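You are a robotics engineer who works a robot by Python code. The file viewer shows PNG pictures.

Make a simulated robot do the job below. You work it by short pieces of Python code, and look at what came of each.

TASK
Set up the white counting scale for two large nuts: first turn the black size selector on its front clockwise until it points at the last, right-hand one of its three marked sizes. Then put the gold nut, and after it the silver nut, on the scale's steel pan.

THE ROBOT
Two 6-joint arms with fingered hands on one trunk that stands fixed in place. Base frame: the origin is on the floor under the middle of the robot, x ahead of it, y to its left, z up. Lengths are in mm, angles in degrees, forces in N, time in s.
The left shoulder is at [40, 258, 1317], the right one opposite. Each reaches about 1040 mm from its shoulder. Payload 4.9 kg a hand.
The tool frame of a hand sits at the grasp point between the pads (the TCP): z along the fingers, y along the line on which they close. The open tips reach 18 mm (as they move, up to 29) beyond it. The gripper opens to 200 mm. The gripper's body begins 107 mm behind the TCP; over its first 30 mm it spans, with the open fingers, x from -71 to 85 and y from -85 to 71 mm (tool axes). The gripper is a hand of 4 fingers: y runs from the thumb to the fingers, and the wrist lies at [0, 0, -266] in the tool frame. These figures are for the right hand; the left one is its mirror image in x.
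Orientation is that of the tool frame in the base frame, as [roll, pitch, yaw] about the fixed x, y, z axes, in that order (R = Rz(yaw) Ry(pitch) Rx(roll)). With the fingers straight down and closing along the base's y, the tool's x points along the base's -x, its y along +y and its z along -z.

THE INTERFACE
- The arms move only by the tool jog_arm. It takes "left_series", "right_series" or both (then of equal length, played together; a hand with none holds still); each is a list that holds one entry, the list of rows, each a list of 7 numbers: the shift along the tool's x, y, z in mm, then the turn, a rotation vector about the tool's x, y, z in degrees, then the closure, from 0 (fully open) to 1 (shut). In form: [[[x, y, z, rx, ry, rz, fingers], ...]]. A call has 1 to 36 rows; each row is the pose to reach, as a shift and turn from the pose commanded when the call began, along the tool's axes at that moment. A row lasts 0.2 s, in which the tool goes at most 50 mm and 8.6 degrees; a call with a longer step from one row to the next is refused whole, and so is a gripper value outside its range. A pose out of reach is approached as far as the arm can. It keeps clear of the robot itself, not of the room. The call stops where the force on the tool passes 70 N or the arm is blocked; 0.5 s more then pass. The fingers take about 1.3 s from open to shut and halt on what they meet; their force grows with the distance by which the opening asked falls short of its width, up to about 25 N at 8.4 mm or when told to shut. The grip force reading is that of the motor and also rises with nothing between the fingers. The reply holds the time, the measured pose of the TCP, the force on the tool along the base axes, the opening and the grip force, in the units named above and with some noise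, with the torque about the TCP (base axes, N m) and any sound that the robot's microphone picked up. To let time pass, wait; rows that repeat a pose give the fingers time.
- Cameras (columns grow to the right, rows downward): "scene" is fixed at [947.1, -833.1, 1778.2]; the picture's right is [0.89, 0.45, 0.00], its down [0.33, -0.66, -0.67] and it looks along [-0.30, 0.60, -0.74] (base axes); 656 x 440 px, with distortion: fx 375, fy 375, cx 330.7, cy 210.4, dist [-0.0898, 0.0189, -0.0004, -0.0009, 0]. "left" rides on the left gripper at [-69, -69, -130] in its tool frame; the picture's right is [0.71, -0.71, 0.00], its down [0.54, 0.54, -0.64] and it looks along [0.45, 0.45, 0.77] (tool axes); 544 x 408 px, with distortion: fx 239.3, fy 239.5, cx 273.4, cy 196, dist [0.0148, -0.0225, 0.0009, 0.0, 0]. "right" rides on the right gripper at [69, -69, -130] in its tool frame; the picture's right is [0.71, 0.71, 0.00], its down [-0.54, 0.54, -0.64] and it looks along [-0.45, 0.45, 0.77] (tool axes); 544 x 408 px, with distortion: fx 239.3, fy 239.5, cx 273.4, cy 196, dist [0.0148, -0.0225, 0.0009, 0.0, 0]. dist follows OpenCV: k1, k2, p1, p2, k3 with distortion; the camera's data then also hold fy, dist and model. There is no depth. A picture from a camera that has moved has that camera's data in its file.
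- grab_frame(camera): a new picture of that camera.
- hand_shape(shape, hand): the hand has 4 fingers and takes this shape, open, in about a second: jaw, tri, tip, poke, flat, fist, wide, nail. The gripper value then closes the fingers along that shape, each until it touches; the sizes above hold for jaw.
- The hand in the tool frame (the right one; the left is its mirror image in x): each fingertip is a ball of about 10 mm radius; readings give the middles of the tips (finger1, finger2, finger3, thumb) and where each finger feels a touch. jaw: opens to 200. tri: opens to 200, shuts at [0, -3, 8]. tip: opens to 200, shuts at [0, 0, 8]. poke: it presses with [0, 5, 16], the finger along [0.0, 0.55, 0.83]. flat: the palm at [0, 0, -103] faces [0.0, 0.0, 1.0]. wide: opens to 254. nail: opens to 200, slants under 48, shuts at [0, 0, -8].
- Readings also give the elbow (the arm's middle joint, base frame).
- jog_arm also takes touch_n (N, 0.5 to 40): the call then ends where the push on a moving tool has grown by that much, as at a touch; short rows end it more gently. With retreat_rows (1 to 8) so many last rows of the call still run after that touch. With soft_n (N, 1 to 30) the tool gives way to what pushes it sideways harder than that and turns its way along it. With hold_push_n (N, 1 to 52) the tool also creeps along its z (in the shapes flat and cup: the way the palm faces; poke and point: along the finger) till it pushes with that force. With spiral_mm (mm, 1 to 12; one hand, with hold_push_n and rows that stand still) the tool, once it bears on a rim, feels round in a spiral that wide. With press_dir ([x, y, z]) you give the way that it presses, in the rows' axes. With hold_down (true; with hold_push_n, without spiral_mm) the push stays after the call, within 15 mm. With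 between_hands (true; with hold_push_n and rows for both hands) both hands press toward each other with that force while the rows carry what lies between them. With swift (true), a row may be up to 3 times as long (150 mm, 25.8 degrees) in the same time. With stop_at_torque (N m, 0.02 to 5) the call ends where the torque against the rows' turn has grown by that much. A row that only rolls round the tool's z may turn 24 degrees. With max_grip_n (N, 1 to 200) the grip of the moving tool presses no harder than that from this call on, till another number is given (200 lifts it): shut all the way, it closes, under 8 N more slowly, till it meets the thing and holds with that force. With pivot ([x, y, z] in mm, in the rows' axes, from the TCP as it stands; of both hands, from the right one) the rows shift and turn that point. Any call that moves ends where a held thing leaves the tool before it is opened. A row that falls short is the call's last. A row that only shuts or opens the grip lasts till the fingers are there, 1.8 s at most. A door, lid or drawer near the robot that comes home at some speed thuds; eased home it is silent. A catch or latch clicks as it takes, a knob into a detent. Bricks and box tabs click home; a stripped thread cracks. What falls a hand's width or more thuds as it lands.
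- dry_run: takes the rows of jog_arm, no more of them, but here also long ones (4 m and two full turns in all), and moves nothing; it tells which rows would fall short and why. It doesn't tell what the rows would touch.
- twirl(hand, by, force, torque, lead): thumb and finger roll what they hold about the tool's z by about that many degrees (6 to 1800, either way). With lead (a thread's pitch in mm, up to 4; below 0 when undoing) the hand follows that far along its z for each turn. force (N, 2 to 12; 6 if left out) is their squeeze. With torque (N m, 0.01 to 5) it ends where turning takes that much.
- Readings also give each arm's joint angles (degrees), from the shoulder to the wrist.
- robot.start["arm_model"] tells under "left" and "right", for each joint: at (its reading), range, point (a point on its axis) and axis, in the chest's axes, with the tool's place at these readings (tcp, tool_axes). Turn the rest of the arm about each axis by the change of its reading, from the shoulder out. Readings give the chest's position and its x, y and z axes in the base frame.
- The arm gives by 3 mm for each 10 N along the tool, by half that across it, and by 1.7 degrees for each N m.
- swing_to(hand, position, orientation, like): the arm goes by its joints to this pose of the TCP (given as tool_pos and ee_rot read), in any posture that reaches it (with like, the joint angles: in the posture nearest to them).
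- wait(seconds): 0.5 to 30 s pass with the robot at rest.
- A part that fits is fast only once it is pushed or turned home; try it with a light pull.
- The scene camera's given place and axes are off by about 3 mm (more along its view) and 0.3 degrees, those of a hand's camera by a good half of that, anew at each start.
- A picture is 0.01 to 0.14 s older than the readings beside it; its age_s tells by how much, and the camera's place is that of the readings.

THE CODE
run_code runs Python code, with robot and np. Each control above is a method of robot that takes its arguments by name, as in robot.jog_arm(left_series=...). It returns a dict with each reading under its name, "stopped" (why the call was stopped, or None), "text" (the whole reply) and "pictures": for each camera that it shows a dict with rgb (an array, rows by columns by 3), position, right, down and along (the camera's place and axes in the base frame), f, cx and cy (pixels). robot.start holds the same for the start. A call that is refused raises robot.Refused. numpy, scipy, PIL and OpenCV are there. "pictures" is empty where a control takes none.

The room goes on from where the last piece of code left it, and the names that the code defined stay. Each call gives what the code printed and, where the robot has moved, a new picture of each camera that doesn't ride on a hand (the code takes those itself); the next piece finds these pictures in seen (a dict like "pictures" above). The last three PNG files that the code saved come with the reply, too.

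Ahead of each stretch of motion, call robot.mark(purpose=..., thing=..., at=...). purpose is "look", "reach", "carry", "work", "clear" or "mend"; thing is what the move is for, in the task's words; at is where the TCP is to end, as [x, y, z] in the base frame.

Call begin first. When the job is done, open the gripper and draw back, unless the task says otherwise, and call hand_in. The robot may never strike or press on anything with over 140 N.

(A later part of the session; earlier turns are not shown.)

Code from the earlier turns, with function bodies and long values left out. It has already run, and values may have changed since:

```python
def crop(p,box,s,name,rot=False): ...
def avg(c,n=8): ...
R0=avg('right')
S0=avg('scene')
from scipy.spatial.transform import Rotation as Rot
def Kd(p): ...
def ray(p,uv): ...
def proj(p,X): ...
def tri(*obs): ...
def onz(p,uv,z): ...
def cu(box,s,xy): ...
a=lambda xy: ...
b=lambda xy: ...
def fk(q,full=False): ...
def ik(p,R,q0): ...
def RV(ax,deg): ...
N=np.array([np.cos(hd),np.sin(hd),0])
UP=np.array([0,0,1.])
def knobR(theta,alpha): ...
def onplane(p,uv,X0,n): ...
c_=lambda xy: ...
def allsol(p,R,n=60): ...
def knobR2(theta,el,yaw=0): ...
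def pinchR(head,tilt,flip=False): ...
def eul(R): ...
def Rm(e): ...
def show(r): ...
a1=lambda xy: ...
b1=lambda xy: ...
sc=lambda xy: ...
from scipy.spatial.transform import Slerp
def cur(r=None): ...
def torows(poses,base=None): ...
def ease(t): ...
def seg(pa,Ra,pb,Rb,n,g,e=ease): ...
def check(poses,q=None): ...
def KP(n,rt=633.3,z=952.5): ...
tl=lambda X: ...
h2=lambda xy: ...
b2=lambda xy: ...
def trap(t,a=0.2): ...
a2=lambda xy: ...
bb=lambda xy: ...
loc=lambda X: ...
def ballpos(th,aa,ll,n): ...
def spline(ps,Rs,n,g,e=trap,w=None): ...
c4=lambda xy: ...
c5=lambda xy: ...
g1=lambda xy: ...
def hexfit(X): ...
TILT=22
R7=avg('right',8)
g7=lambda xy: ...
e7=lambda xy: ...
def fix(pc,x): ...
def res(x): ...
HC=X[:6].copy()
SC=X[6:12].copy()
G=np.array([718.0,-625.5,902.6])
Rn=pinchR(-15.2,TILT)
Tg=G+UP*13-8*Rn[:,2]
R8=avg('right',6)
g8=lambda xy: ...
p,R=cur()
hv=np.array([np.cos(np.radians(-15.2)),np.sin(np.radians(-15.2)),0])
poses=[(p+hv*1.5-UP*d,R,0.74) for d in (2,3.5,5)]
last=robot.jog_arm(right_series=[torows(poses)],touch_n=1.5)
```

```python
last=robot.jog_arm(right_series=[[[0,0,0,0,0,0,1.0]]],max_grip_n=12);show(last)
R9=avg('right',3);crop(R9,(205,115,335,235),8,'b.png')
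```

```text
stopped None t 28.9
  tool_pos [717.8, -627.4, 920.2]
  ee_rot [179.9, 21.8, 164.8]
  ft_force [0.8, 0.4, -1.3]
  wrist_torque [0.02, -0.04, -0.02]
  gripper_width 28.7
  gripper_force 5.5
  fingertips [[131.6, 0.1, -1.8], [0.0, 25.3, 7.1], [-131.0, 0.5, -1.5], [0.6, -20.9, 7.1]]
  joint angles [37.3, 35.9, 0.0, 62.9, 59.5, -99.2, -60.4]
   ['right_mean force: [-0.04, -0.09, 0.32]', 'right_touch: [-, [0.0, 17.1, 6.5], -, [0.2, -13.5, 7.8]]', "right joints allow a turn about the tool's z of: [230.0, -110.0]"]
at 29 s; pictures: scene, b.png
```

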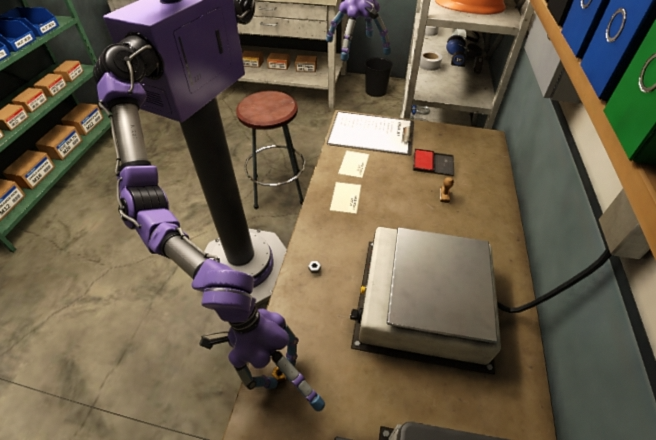

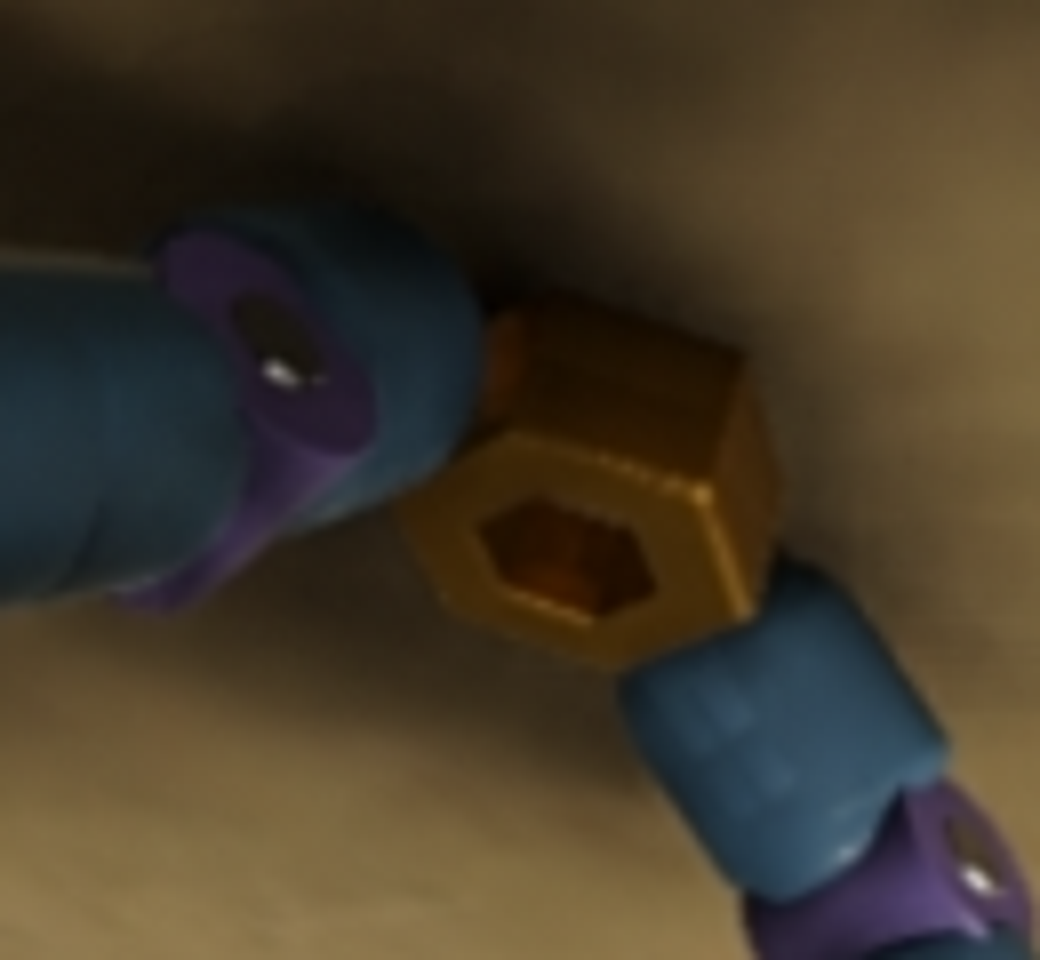

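```python
p,R=cur()
Rpan=pinchR(15.2,TILT)
PANZ=1013.5
Pg=KP(787,515,PANZ+12.9)-8*Rpan[:,2]
Hp=Pg+UP*32-N*6
sl=Slerp([0,1],Rot.from_matrix([R,Rpan]))
way=[p,p+UP*45,KP(560,740,1050),KP(690,590,1095),Hp]
poses=spline(way,[R,R,sl(.3).as_matrix(),sl(.8).as_matrix(),Rpan],20,1.0,lambda t:trap(t,.25),w=[70,100,190,140])
check(poses+[(Pg,Rpan,1)])
for x in poses[1::2]: print(loc(x[0]),'near',loc(x[0]+x[1]@[131,0,-2]),'far',loc(x[0]+x[1]@[-131,0,-2]))
print(robot.dry_run(right_series=[torows(poses)])['text'])
print(np.linalg.norm(np.diff(np.array(torows(poses))[:,:3],axis=0),axis=1).max())
```

```text
ik worst 0.0 max dq 6.2 end [ 70.5   4.7   0.   32.3  39.  -98.6 -78.8]
[528.2 793.7 927.9] near [422.6 731.7 881.1] far [632.5 854.8 978.4]
[528.2 793.7 953.4] near [422.6 731.7 906.6] far [ 632.5  854.8 1003.9]
[ 537.7  776.8 1008.4] near [427.9 722.9 961.6] far [ 646.2  830.1 1059. ]
[ 566.   731.2 1055.2] near [ 451.2  688.9 1008.2] far [ 679.4  772.9 1105.8]
[ 608.1  678.1 1077.8] near [ 489.9  646.7 1030.7] far [ 724.9  709.1 1128.5]
[ 659.2  621.5 1092. ] near [ 538.6  601.2 1044.9] far [ 778.3  641.5 1142.9]
[ 705.1  575.5 1094.1] near [ 583.3  564.7 1047. ] far [ 825.3  586.2 1145. ]
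[ 745.2  540.1 1083.4] near [ 623.1  535.2 1036.2] far [ 865.8  545.  1134.3]
[ 769.9  520.9 1070.9] near [ 647.7  519.6 1023.7] far [ 890.6  522.1 1121.8]
[ 778.   515.  1065.8] near [ 655.8  515.  1018.6] far [ 898.7  515.  1116.7]
every row is in reach
right fingertips at the last pose, as now bent (base frame): [[768.0, -324.0, 1019.0], [881.0, -267.0, 1060.0], [1002.0, -261.0, 1118.0], [893.0, -312.0, 1060.0]]
40.337637632257085
at 29 s; pictures: scene
```

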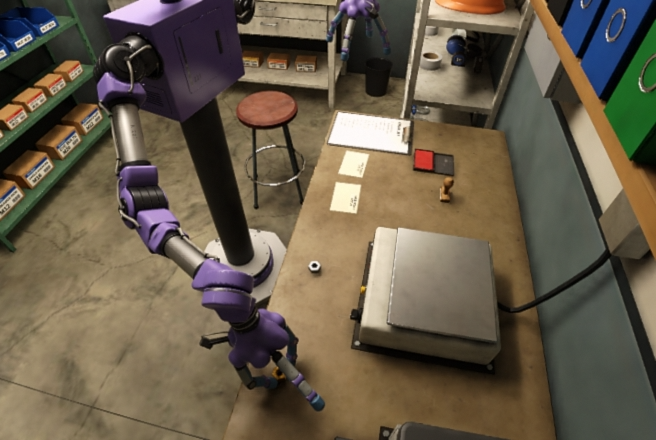

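```python
robot.mark(purpose='carry',thing='gold nut',at=[float(v) for v in Pg])
last=robot.jog_arm(right_series=[torows(poses)]);show(last)
R10=avg('right',5);crop(R10,(0,0,544,408),2,'a.png')
S10=avg('scene',4);crop(S10,(300,180,520,380),5,'b.png')
```

```text
stopped None t 33.3
  tool_pos [884.8, -292.7, 1066.4]
  ee_rot [179.7, 22.2, -164.9]
  ft_force [-0.3, 0.7, 0.0]
  wrist_torque [0.01, 0.01, 0.01]
  gripper_width 28.4
  gripper_force 12.2
  fingertips [[116.3, 0.1, 5.9], [0.1, 24.2, 6.9], [-115.7, -0.3, 6.2], [0.0, -20.1, 6.8]]
  joint angles [70.0, 4.9, 0.0, 37.9, 42.3, -105.2, -75.1]
   ['right_touch: [-, [-0.8, 17.0, 7.3], -, [-0.5, -13.5, 7.0]]', "right joints allow a turn about the tool's z of: [240.0, -90.0]"]
at 33 s; pictures: scene, a.png, b.png
```

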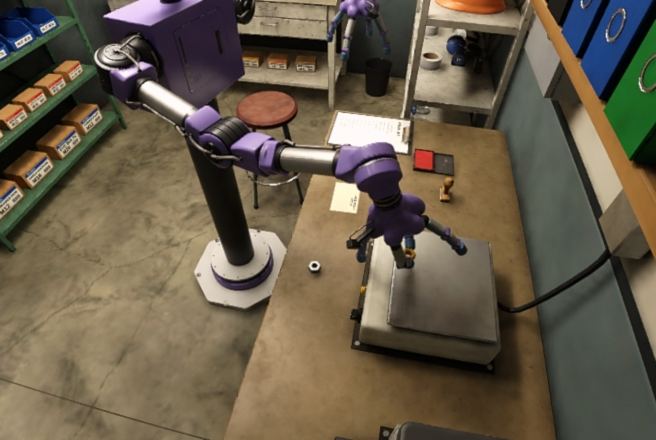

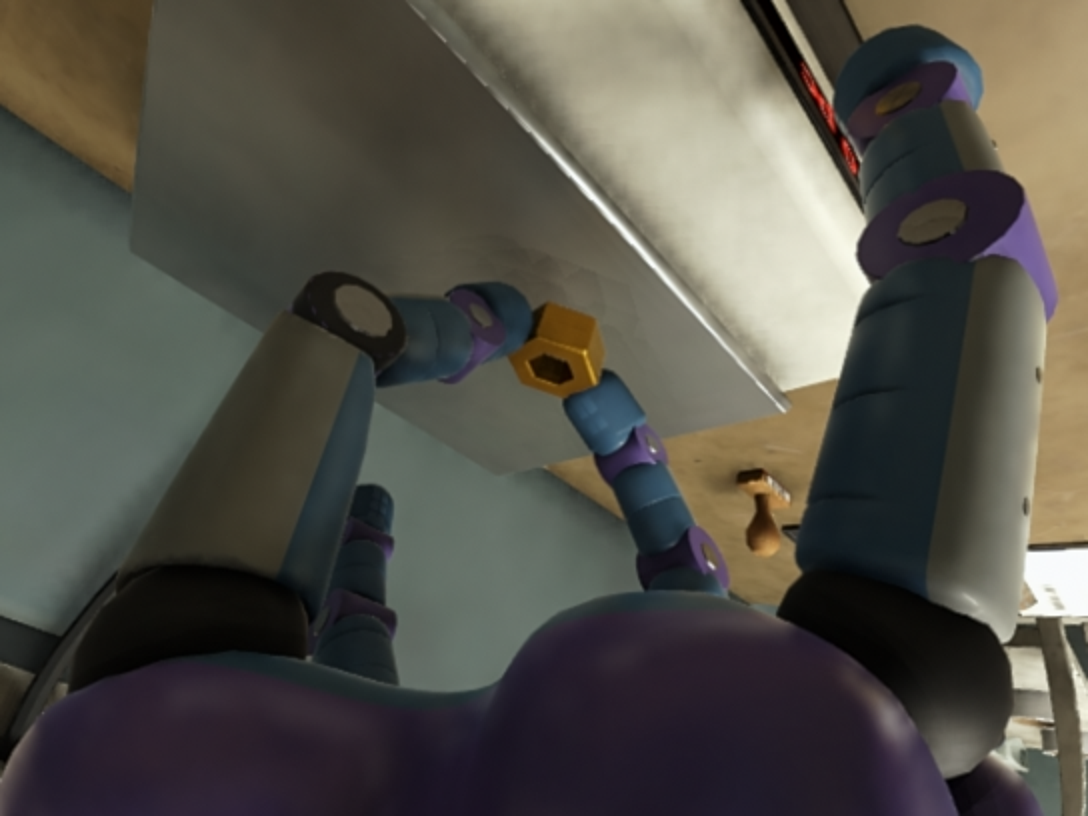

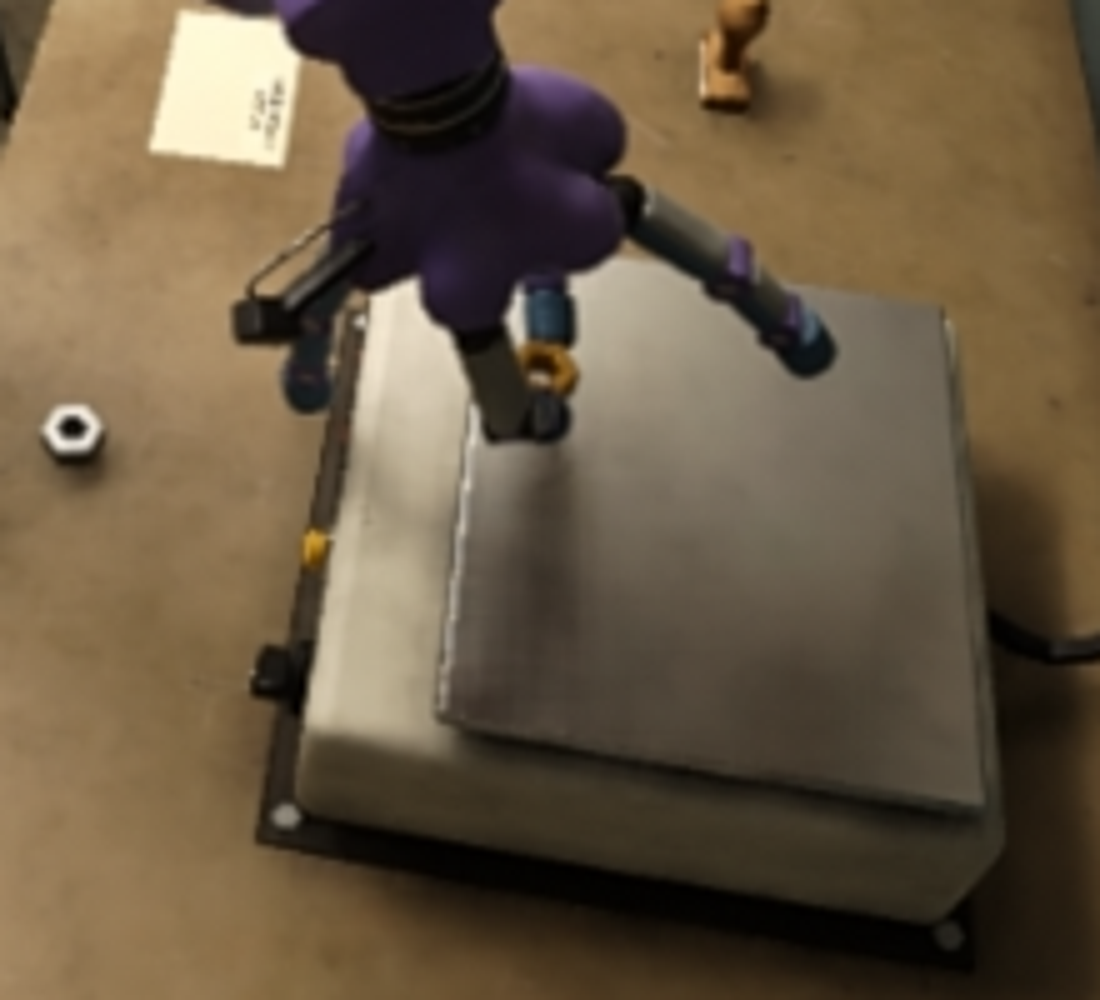

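```python
p,R=cur()
for nm,F in (('raw',lambda q:q),('fix',lambda q:fix(q,HC))):
    print(nm,'panFL',[ (loc(x),e) for x,e in [tri((F(R10),h2((786,411))),(F(R0),a((946,520))),(fix(S0,SC),b((380,77))))]])
    for z in (1010,1014):
        print(z,'pan edge',[loc(onz(F(R10),h2(q),z)) for q in [(412,5),(600,205),(786,410)]])
    print('body edge',[loc(onz(F(R10),h2(q),1000)) for q in [(742,5),(862,215)]])
print('pinch',loc(p+R@[0,2,7]),'near',loc(p+R@[116.3,0,6]))
r=robot.grab_frame(camera='right');print(r.get('right_fingertips'))
```

```text
raw panFL [(array([ 751.8,  396.3, 1015.7]), [2.8, 2.2, 1.1])]
1010 pan edge [array([ 758.2,  607.4, 1010. ]), array([ 757.3,  527.2, 1010. ]), array([ 758.2,  387.2, 1010. ])]
1014 pan edge [array([ 755.7,  606.7, 1014. ]), array([ 754.9,  528.6, 1014. ]), array([ 755.7,  392.4, 1014. ])]
body edge [array([ 693.9,  544.5, 1000. ]), array([ 694.5,  467.4, 1000. ])]
fix panFL [(array([ 751.1,  394.8, 1014.8]), [0.5, 0.2, 0.4])]
1010 pan edge [array([ 754.5,  607.9, 1010. ]), array([ 753.6,  528.2, 1010. ]), array([ 754.3,  388.8, 1010. ])]
1014 pan edge [array([ 752. ,  607.3, 1014. ]), array([ 751.1,  529.6, 1014. ]), array([ 751.8,  394. , 1014. ])]
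body edge [array([ 690.5,  545.5, 1000. ]), array([ 691.1,  468.9, 1000. ])]
pinch [ 779.7  512.4 1059.9] near [ 671.7  514.2 1016.9]
None
at 33 s; pictures: none, as the robot has not moved
```

```python
poses=seg(p,R,p-UP*20+N*2,R,4,0.9)
last=robot.jog_arm(right_series=[torows(poses)]);show(last)
p,R=cur();print('pinch',loc(p+R@[0,2,7]),'near',loc(p+R@np.array(last['right_fingertips'][0])))
```

```text
stopped None t 34.5
  tool_pos [886.6, -291.4, 1045.8]
  ee_rot [179.7, 22.3, -164.9]
  ft_force [0.4, 0.2, 0.3]
  wrist_torque [0.03, -0.03, 0.0]
  gripper_width 28.4
  gripper_force 11.7
  fingertips [[116.3, 0.1, 5.9], [0.1, 24.2, 6.9], [-115.7, -0.3, 6.2], [0.0, -20.1, 6.8]]
  joint angles [69.2, 4.8, 0.0, 36.5, 40.8, -102.0, -76.8]
   ['right_touch: [-, [0.2, 16.8, 7.9], -, [0.5, -12.8, 6.1]]', "right joints allow a turn about the tool's z of: [240.0, -90.0]"]
pinch [ 781.8  511.6 1039.3] near [673.8 513.3 996.2]
at 34 s; pictures: scene
```

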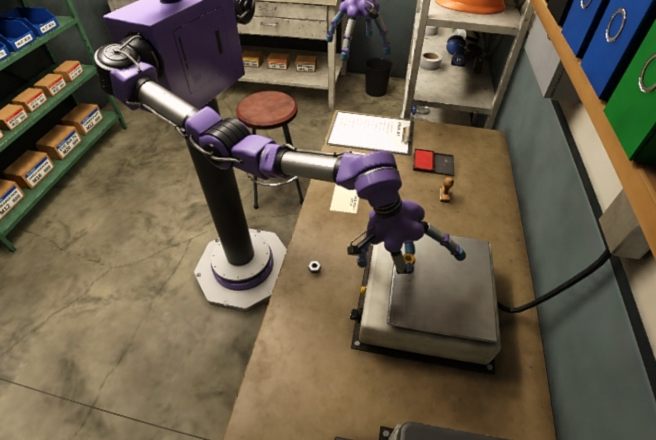

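```python
poses=[(p-UP*d+N*0.5,R,0.9) for d in (4,8,11,13,15,17,19)]
last=robot.jog_arm(right_series=[torows(poses)],touch_n=2);show(last)
p,R=cur();print('pinch',loc(p+R@[0,2,7]),'near',loc(p+R@np.array(last['right_fingertips'][0])))
R11=avg('right',3);crop(R11,(0,0,544,408),2,'a.png')
```

```text
stopped stopped in row 6 (right hand): the force on the tool changed by as much as was asked; the commanded pose now lies on the row's line, as far along as the tool got t 36.1
  tool_pos [887.1, -290.9, 1035.1]
  ee_rot [179.8, 22.3, -164.9]
  ft_force [0.1, 0.4, 0.7]
  wrist_torque [-0.07, 0.02, -0.02]
  gripper_width 28.8
  gripper_force 12.2
  fingertips [[116.3, 0.1, 5.9], [0.1, 24.2, 6.9], [-115.7, -0.3, 6.2], [0.0, -20.1, 6.8]]
  joint angles [68.3, 4.8, 0.0, 36.5, 40.3, -100.8, -77.4]
   ['right_touch: [-, [0.1, 17.5, 7.1], -, [1.5, -14.7, 7.6]]', "right joints allow a turn about the tool's z of: [250.0, -90.0]", "stopped in row 6 (right hand): the force on the tool changed by as much as was asked; the commanded pose now lies on the row's line, as far along as the tool got"]
pinch [ 782.5  511.3 1028.6] near [674.4 513.  985.5]
at 36 s; pictures: scene, a.png
```

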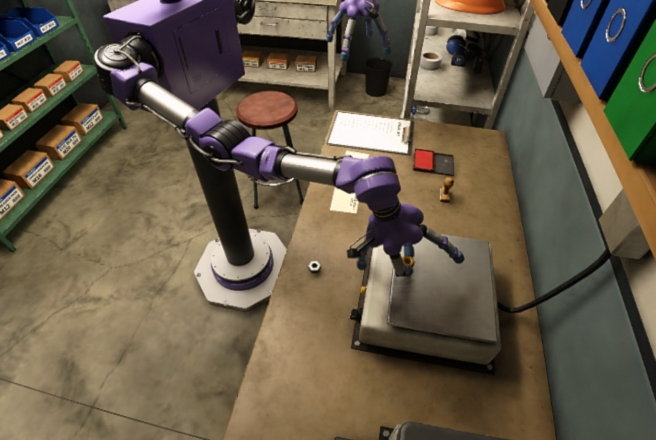

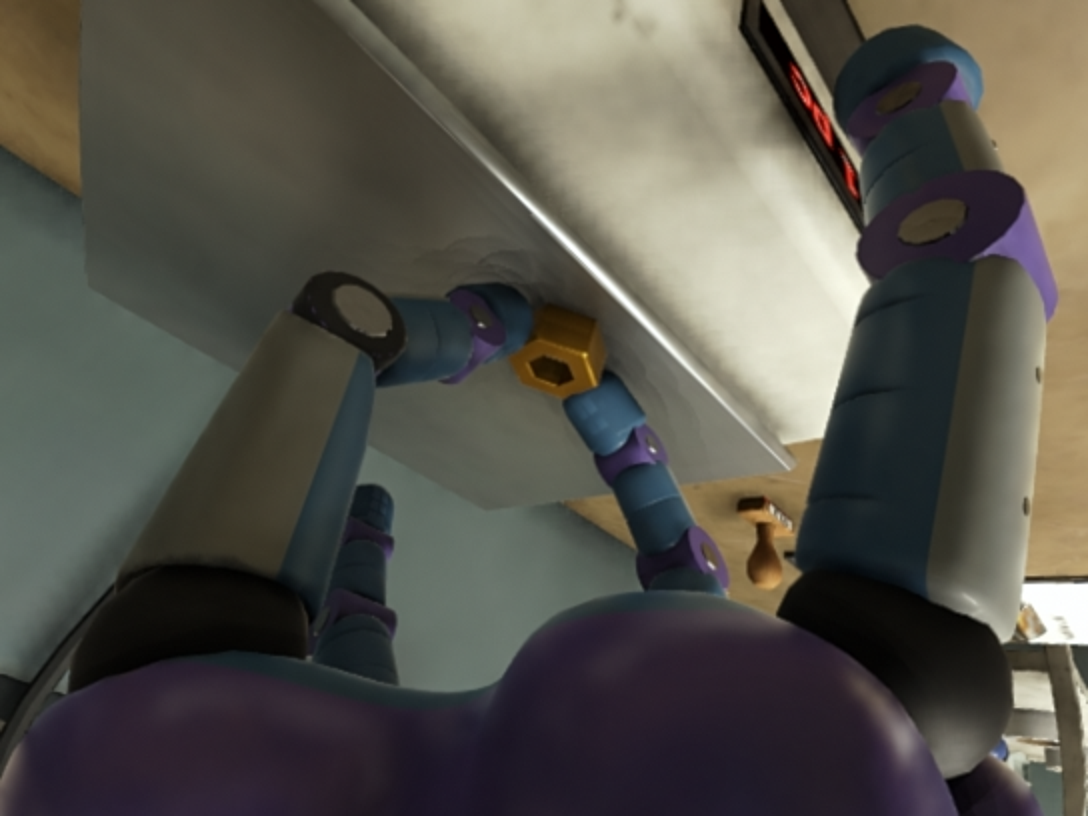

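```python
robot.mark(purpose='clear',thing='gold nut',at=[float(v) for v in p+UP*32-N*8])
poses=[(p,R,0.82),(p+UP*0.5,R,0.75),(p+UP*2,R,0.74)]+seg(p+UP*2,R,p+UP*32-N*8,R,3,0.74)
last=robot.jog_arm(right_series=[torows(poses)]);show(last)
R12=robot.grab_frame(camera='right')['pictures']['right'];crop(R12,(0,0,544,408),2,'b.png')
p,R=cur()
Sv=np.array([652.5,-332.5,900.3]);Rs=pinchR(30,TILT)
Ts=Sv+UP*12.9-8*Rs[:,2]
Hs=Ts+UP*50-N*8
sl=Slerp([0,1],Rot.from_matrix([R,Rs]))
poses=spline([p,KP(670,505,1075),KP(560,495,1030),Hs],[R,sl(.3).as_matrix(),sl(.8).as_matrix(),Rs],13,0.74,lambda t:trap(t,.3))
check(poses+[(Ts,Rs,0)])
for x in poses[1::2]+poses[-1:]: print(loc(x[0]),'near',loc(x[0]+x[1]@[145,0,-13]),'far',loc(x[0]+x[1]@[-145,0,-13]))
print(robot.dry_run(right_series=[torows(poses)])['text'])
```

```text
stopped None t 38.5
  tool_pos [880.3, -293.7, 1066.6]
  ee_rot [179.8, 22.3, -164.9]
  ft_force [0.4, 0.2, 0.4]
  wrist_torque [-0.01, -0.04, -0.03]
  gripper_width 50.9
  gripper_force 0.1
  fingertips [[145.9, -0.6, -13.2], [-0.4, 35.6, 8.1], [-145.8, -0.3, -13.2], [-0.5, -35.9, 8.0]]
  joint angles [68.6, 5.1, 0.0, 40.5, 43.2, -106.7, -74.2]
   ["right joints allow a turn about the tool's z of: [240.0, -90.0]"]
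ik worst 0.0 max dq 9.1 end [  21.7   20.7    0.    97.3   74.  -122.1  -71.8]
[ 755.9  512.7 1070. ] near [ 616.8  514.3 1027. ] far [ 885.1  511.4 1137. ]
[ 707.2  508.4 1074.6] near [ 568.2  515.  1031.7] far [ 836.3  502.3 1141.5]
[ 644.8  502.7 1072.2] near [ 506.4  517.1 1029.5] far [ 773.5  489.3 1139. ]
[ 582.2  496.9 1046.8] near [ 445.   520.9 1004.3] far [ 709.7  474.7 1113.4]
[ 544.9  493.7 1008.1] near [409.2 525.4 965.7] far [ 671.   464.3 1074.5]
[532.7 492.8 975. ] near [397.9 527.9 932.8] far [ 658.1  460.1 1041.4]
[531.6 492.7 970.6] near [396.9 528.3 928.4] far [ 656.9  459.6 1037. ]
every row is in reach
right fingertips at the last pose, as now bent (base frame): [[521.0, -406.0, 929.0], [627.0, -303.0, 963.0], [755.0, -271.0, 1037.0], [663.0, -366.0, 964.0]]
at 38 s; pictures: scene, b.png
```

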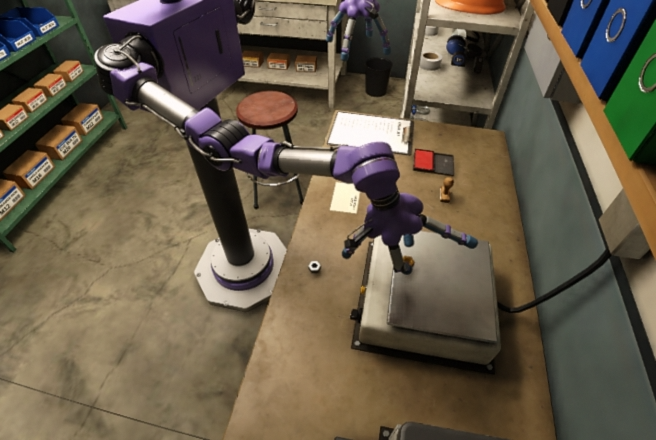

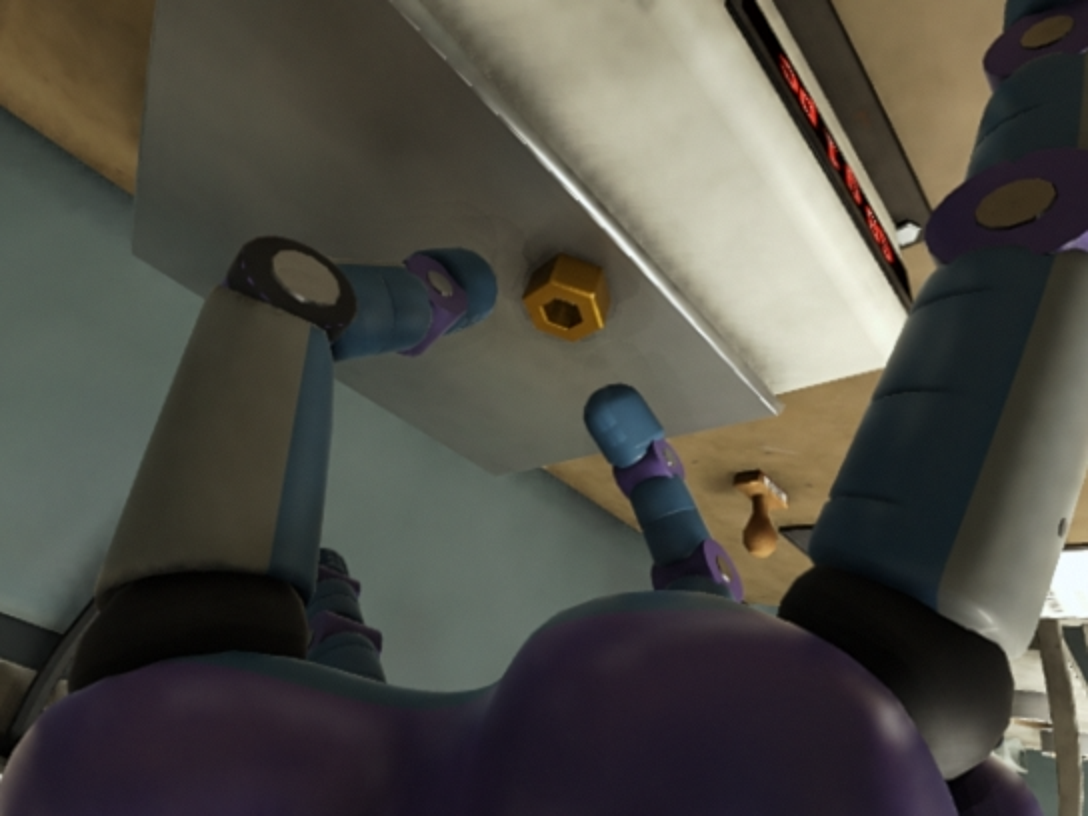

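```python
robot.mark(purpose='reach',thing='silver nut',at=[float(v) for v in Ts])
last=robot.jog_arm(right_series=[torows(poses)]);show(last)
R13=avg('right',6);crop(R13,(0,0,544,408),2,'a.png')
c=proj(R13,Sv+UP*10)[0];bx=(int(c[0])-30,int(c[1])-30);print(bx)
crop(R13,(bx[0],bx[1],bx[0]+60,bx[1]+60),16,'b.png')
```

```text
stopped None t 41.4
  tool_pos [641.1, -336.8, 971.6]
  ee_rot [-179.5, 21.9, -150.3]
  ft_force [0.7, -0.3, -0.8]
  wrist_torque [0.02, 0.01, -0.01]
  gripper_width 50.9
  gripper_force 0.1
  fingertips [[145.9, -0.6, -13.2], [-0.4, 35.6, 8.1], [-145.8, -0.3, -13.2], [-0.5, -35.9, 8.0]]
  joint angles [24.1, 22.7, 0.0, 101.6, 82.0, -131.4, -62.7]
   ["right joints allow a turn about the tool's z of: [230.0, -110.0]"]
(251, 99)
at 41 s; pictures: scene, a.png, b.png
```

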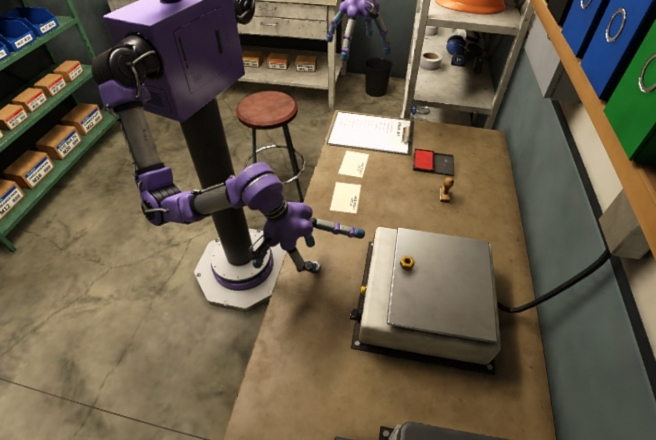

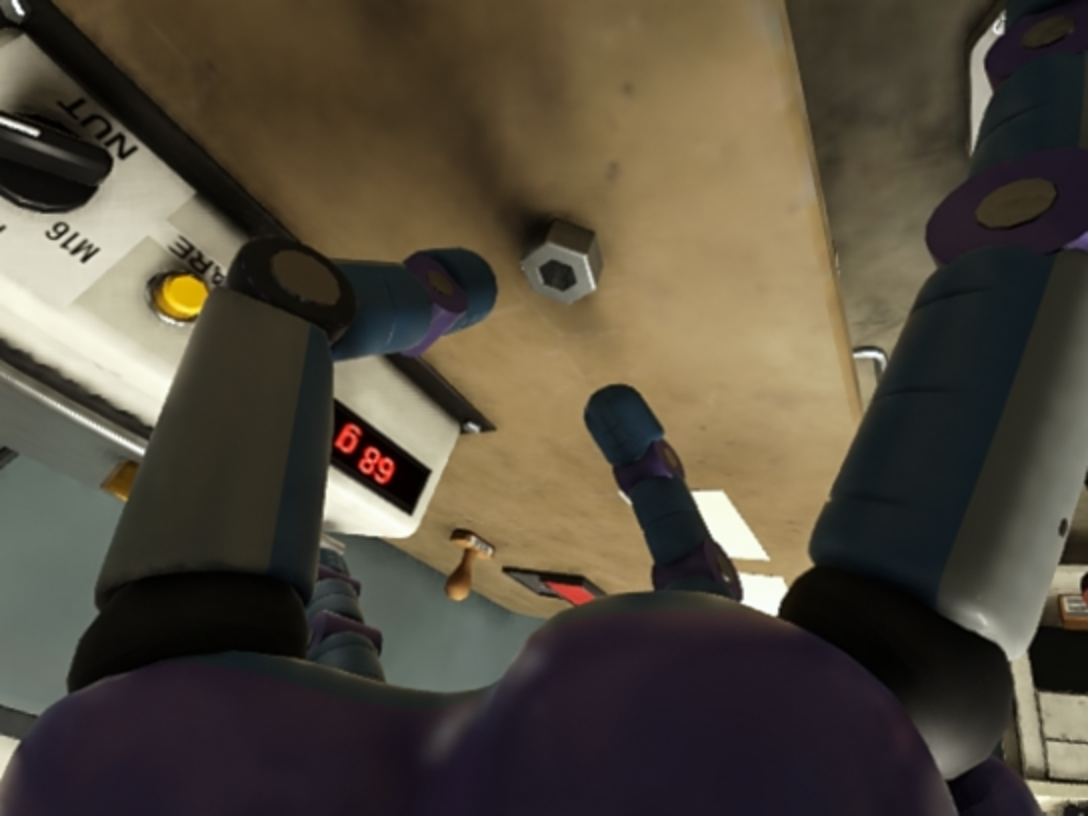

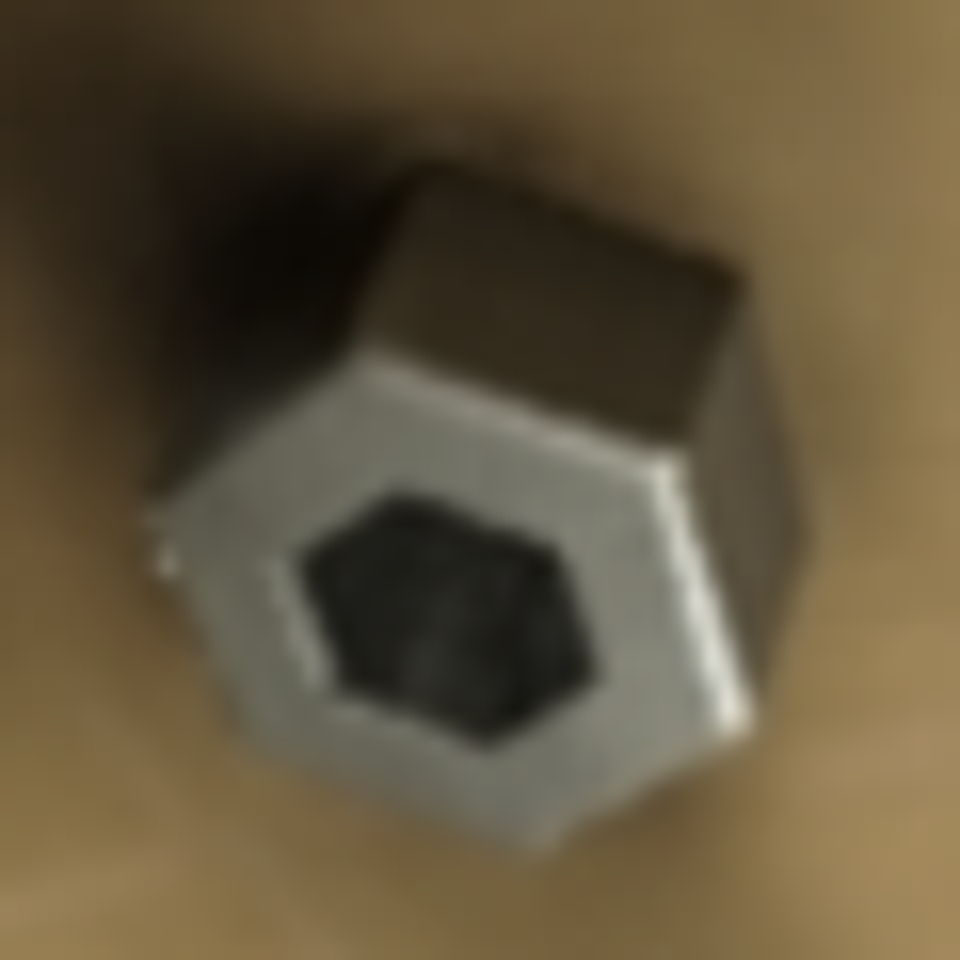

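```python
s13=lambda xy:cu(bx,16,xy)
pts=[(365,355),(675,462),(752,728),(540,860),(250,735),(148,520)]
hr=hexfit([onz(R13,s13(q),916.3) for q in pts]);hf=hexfit([onz(fix(R13,HC),s13(q),916.3) for q in pts]);print(hr,hf)
cS=(hr[0]+hf[0])/2
hS=hf[2]%60
Rs=pinchR(hS,TILT);Sv=np.array([cS[0],cS[1],900.3]);Ts=Sv+UP*12.9-8*Rs[:,2]
print(Sv,hS,loc(Sv),'far',loc(Ts+Rs@[-146,0,-13]),'near',loc(Ts+Rs@[116,0,6]))
for q in [(790,20),(862,410)]: print('edge',loc(onz(fix(R13,HC),h2(q),898)))
```

```text
(array([ 654.3, -329.5,  916.3]), np.float64(16.7), np.float64(-29.6)) (array([ 651.4, -332.3,  916.3]), np.float64(16.7), np.float64(-29.5))
[ 652.8 -330.9  900.3] 30.5 [543.3 490.5 900.3] far [666.2 456.8 987.4] near [438.8 519.1 871.6]
edge [444.7 534.7 898. ]
edge [446.7 350.8 898. ]
at 41 s; pictures: none, as the robot has not moved
```

```python
p,R=cur()
robot.mark(purpose='reach',thing='silver nut',at=[float(v) for v in Ts])
T1=Ts+UP*4
poses=spline([p,T1+UP*18,T1],[R,Rs,Rs],5,0.74,ease)
last=robot.jog_arm(right_series=[torows(poses)]);show(last)
p,R=cur()
poses=[(Ts+UP*d,Rs,0.74) for d in (2,0.5,-1,-2.5)]
last=robot.jog_arm(right_series=[torows(poses)],touch_n=1.5);show(last)
p,R=cur();print('pinch',p+R@[0,0,8])
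R14=avg('right',3);crop(R14,(205,115,335,235),8,'b.png')
```

```text
stopped None t 42.9
  tool_pos [651.0, -331.1, 924.3]
  ee_rot [179.8, 21.8, -149.2]
  ft_force [-0.2, -0.7, 0.5]
  wrist_torque [0.01, 0.01, 0.0]
  gripper_width 50.9
  gripper_force 0.1
  fingertips [[145.9, -0.6, -13.2], [-0.4, 35.6, 8.1], [-145.8, -0.3, -13.2], [-0.5, -35.9, 8.0]]
  joint angles [22.3, 20.3, 0.0, 97.0, 74.8, -123.4, -71.9]
   ["right joints allow a turn about the tool's z of: [240.0, -100.0]"]
stopped stopped in row 4 (right hand): the force on the tool changed by as much as was asked; the commanded pose now lies on the row's line, as far along as the tool got t 44.3
  tool_pos [650.8, -332.6, 920.5]
  ee_rot [179.9, 22.2, -149.4]
  ft_force [0.2, -0.3, 0.8]
  wrist_torque [0.04, 0.01, -0.03]
  gripper_width 50.9
  gripper_force 0.0
  fingertips [[145.9, -0.6, -13.2], [-0.4, 35.6, 8.1], [-145.8, -0.3, -13.2], [-0.5, -35.9, 8.0]]
  joint angles [21.7, 20.7, 0.0, 97.1, 74.1, -121.6, -72.5]
   ["right joints allow a turn about the tool's z of: [240.0, -100.0]", "stopped in row 4 (right hand): the force on the tool changed by as much as was asked; the commanded pose now lies on the row's line, as far along as the tool got"]
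pinch [ 653.4 -331.   913.1]
at 44 s; pictures: scene, b.png
```

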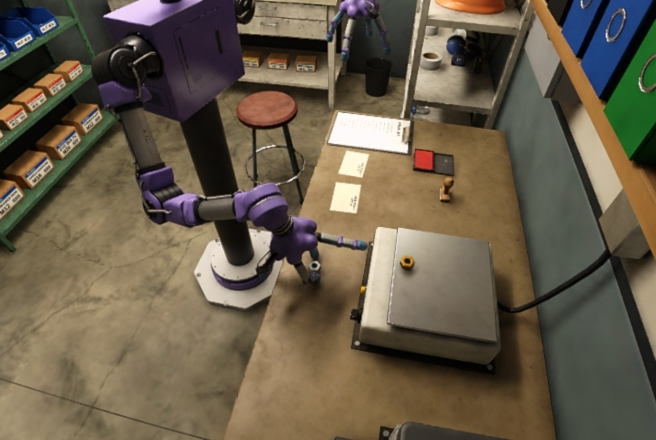

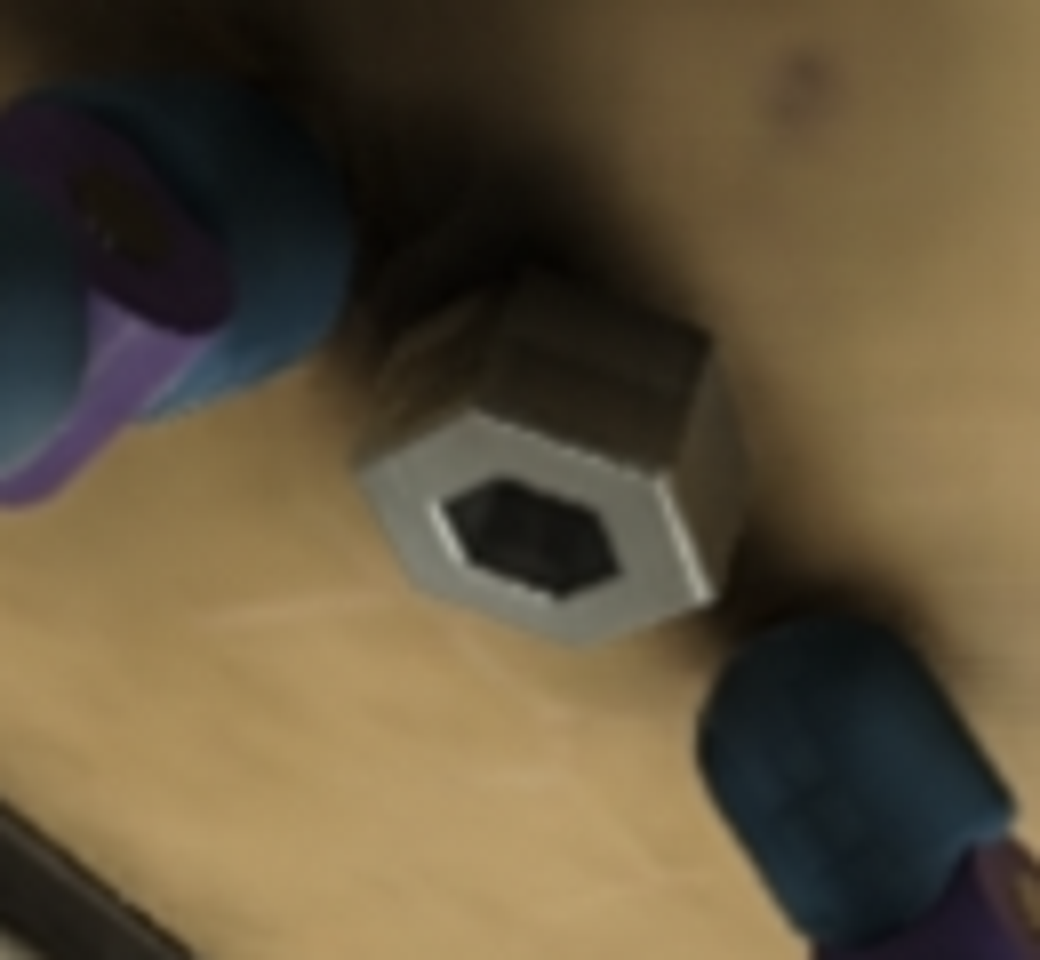

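```python
Ps=KP(781,440,1015.6+12.9)-8*Rpan[:,2]
Hp=Ps+UP*14
sl=Slerp([0,1],Rot.from_matrix([R,Rpan]))
way=[p,p+UP*55-N*3,KP(590,470,1055),KP(710,447,1082),Hp]
poses=spline(way,[R,R,sl(.4).as_matrix(),sl(.9).as_matrix(),Rpan],18,1.0,lambda t:trap(t,.25),w=[75,95,125,100])
check(poses+[(Ps,Rpan,1)])
for x in poses[1::2]: print(loc(x[0]),'near',loc(x[0]+x[1]@[116,0,6]),'far',loc(x[0]+x[1]@[-116,0,6]))
rows=torows(poses)
dr=robot.dry_run(right_series=[rows])['text'];print(dr)
assert 'every row is in reach' in dr
last=robot.jog_arm(right_series=[[[0,0,0,0,0,0,1.0]]],max_grip_n=9);show(last)
assert 26<last['right_gripper_width']<33
robot.mark(purpose='carry',thing='silver nut',at=[float(v) for v in Ps])
last=robot.jog_arm(right_series=[rows]);show(last)
p,R=cur();print('pinch',loc(p+R@[0,0,7]),'near',loc(p+R@np.array(last['right_fingertips'][0])))
R15=avg('right',3);crop(R15,(0,0,544,408),2,'a.png')
```

```text
ik worst 0.0 max dq 7.4 end [  62.5   -1.     0.    48.    39.6 -108.3  -68.9]
[539.5 491.6 929.5] near [438.2 519.5 880.2] far [645.3 462.5 967.8]
[537.9 491.6 957.9] near [436.6 519.5 908.5] far [643.6 462.5 996.2]
[ 548.1  486.8 1007.7] near [445.7 510.7 958.3] far [ 654.9  461.9 1045.9]
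[ 588.8  470.4 1054.3] near [ 485.   487.5 1005.1] far [ 697.   452.6 1092.5]
[ 642.2  457.9 1072.6] near [ 537.5  468.4 1023.5] far [ 751.4  446.9 1110.6]
[ 701.9  448.1 1081.8] near [ 596.7  452.  1032.7] far [ 811.6  444.  1119.7]
[ 745.5  442.6 1073.6] near [ 640.3  444.  1024.6] far [ 855.3  441.  1111.5]
[ 770.5  440.4 1056.9] near [ 665.2  440.7 1007.9] far [ 880.3  440.  1094.8]
[ 778.   440.  1049.9] near [ 672.7  440.  1000.9] far [ 887.8  440.  1087.8]
every row is in reach
right fingertips at the last pose, as now bent (base frame): [[731.0, -258.0, 1007.0], [859.0, -186.0, 1042.0], [992.0, -187.0, 1116.0], [878.0, -255.0, 1042.0]]
stopped None t 45.0
  tool_pos [650.7, -332.3, 920.7]
  ee_rot [179.9, 22.3, -149.4]
  ft_force [0.0, -0.2, 0.9]
  wrist_torque [0.04, -0.01, 0.0]
  gripper_width 30.7
  gripper_force 0.0
  fingertips [[145.9, -0.6, -13.2], [-0.7, 26.3, 9.1], [-145.8, -0.3, -13.2], [0.1, -26.2, 8.1]]
  joint angles [21.7, 20.7, 0.0, 97.1, 74.1, -121.6, -72.5]
   ['right_mean force: [-0.29, 0.03, 0.73]', 'right_touch: [-, [5.7, 23.8, 20.3], -, [3.2, -22.3, 14.4]]', "right joints allow a turn about the tool's z of: [240.0, -100.0]"]
stopped None t 49.0
  tool_pos [866.5, -220.9, 1048.5]
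  ee_rot [179.7, 22.0, -164.9]
  ft_force [-0.6, 0.0, -0.1]
  wrist_torque [0.02, -0.01, -0.01]
  gripper_width 26.1
  gripper_force 9.4
  fingertips [[116.1, -0.3, 6.8], [-0.3, 21.6, 7.5], [-117.3, 0.5, 6.8], [-0.2, -23.3, 8.2]]
  joint angles [63.4, -0.9, 0.0, 48.2, 40.6, -109.9, -67.9]
   ['right_touch: [-, [-0.3, 15.0, 8.4], -, [-0.6, -15.4, 7.7]]', "right joints allow a turn about the tool's z of: [240.0, -100.0]"]
pinch [ 780.9  440.3 1042. ] near [673.2 440.4 998.7]
at 49 s; pictures: scene, a.png
```

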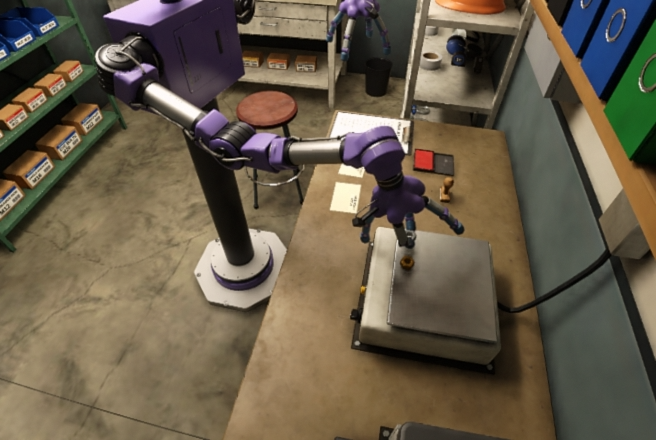

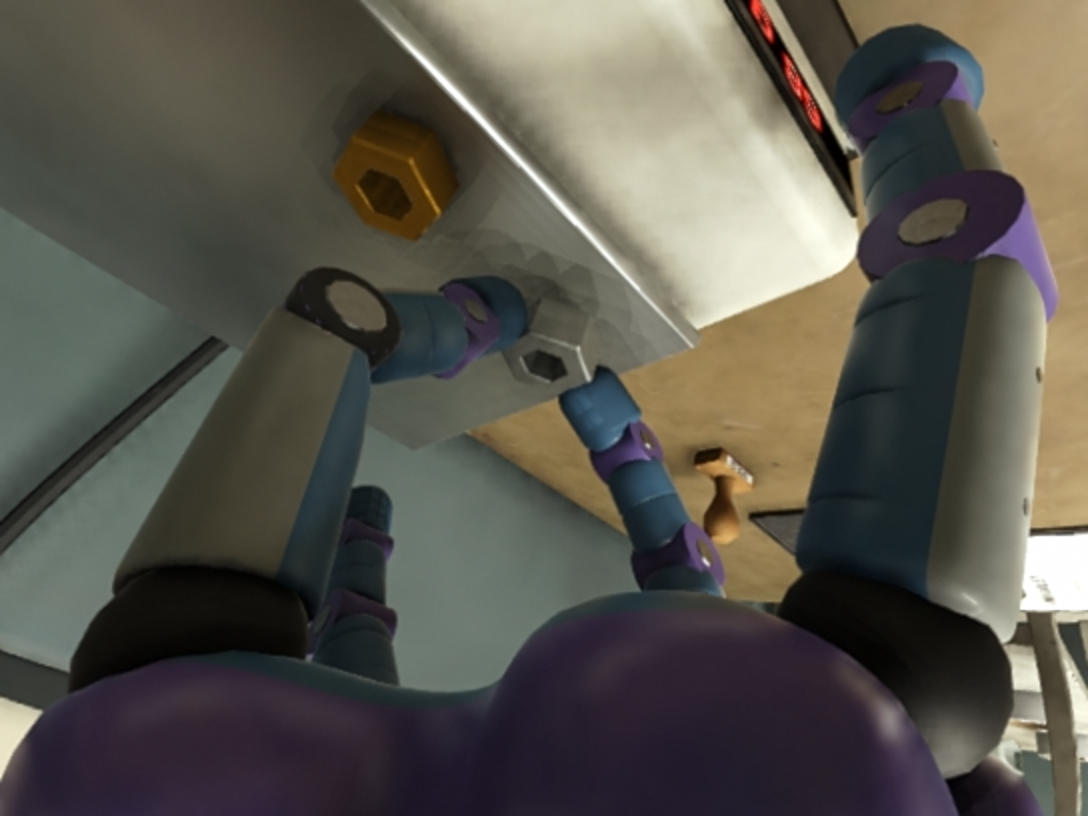

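```python
poses=[(p-UP*d+N*1.0,R,1.0) for d in (4,8,11,13,15,17,19)]
last=robot.jog_arm(right_series=[torows(poses)],touch_n=2);show(last)
p,R=cur();print('pinch',loc(p+R@[0,0,7]),'near',loc(p+R@np.array(last['right_fingertips'][0])))
R16=avg('right',3);crop(R16,(140,20,400,260),4,'a.png')
```

```text
stopped stopped in row 7 (right hand): the force on the tool changed by as much as was asked; the commanded pose now lies on the row's line, as far along as the tool got t 50.8
  tool_pos [866.4, -220.5, 1035.6]
  ee_rot [179.8, 22.1, -164.9]
  ft_force [0.0, -0.4, -0.2]
  wrist_torque [-0.01, -0.04, -0.03]
  gripper_width 25.2
  gripper_force 9.0
  fingertips [[116.1, -0.3, 6.8], [-0.3, 21.6, 7.5], [-115.0, 0.6, 5.7], [0.0, -22.3, 7.6]]
  joint angles [62.5, -0.9, 0.0, 48.0, 39.7, -108.2, -68.9]
   ['right_touch: [-, [0.1, 14.1, 8.2], -, [-0.2, -15.1, 7.8]]', "right joints allow a turn about the tool's z of: [240.0, -100.0]", "stopped in row 7 (right hand): the force on the tool changed by as much as was asked; the commanded pose now lies on the row's line, as far along as the tool got"]
pinch [ 780.9  439.9 1029.1] near [673.3 440.  985.6]
at 51 s; pictures: scene, a.png
```

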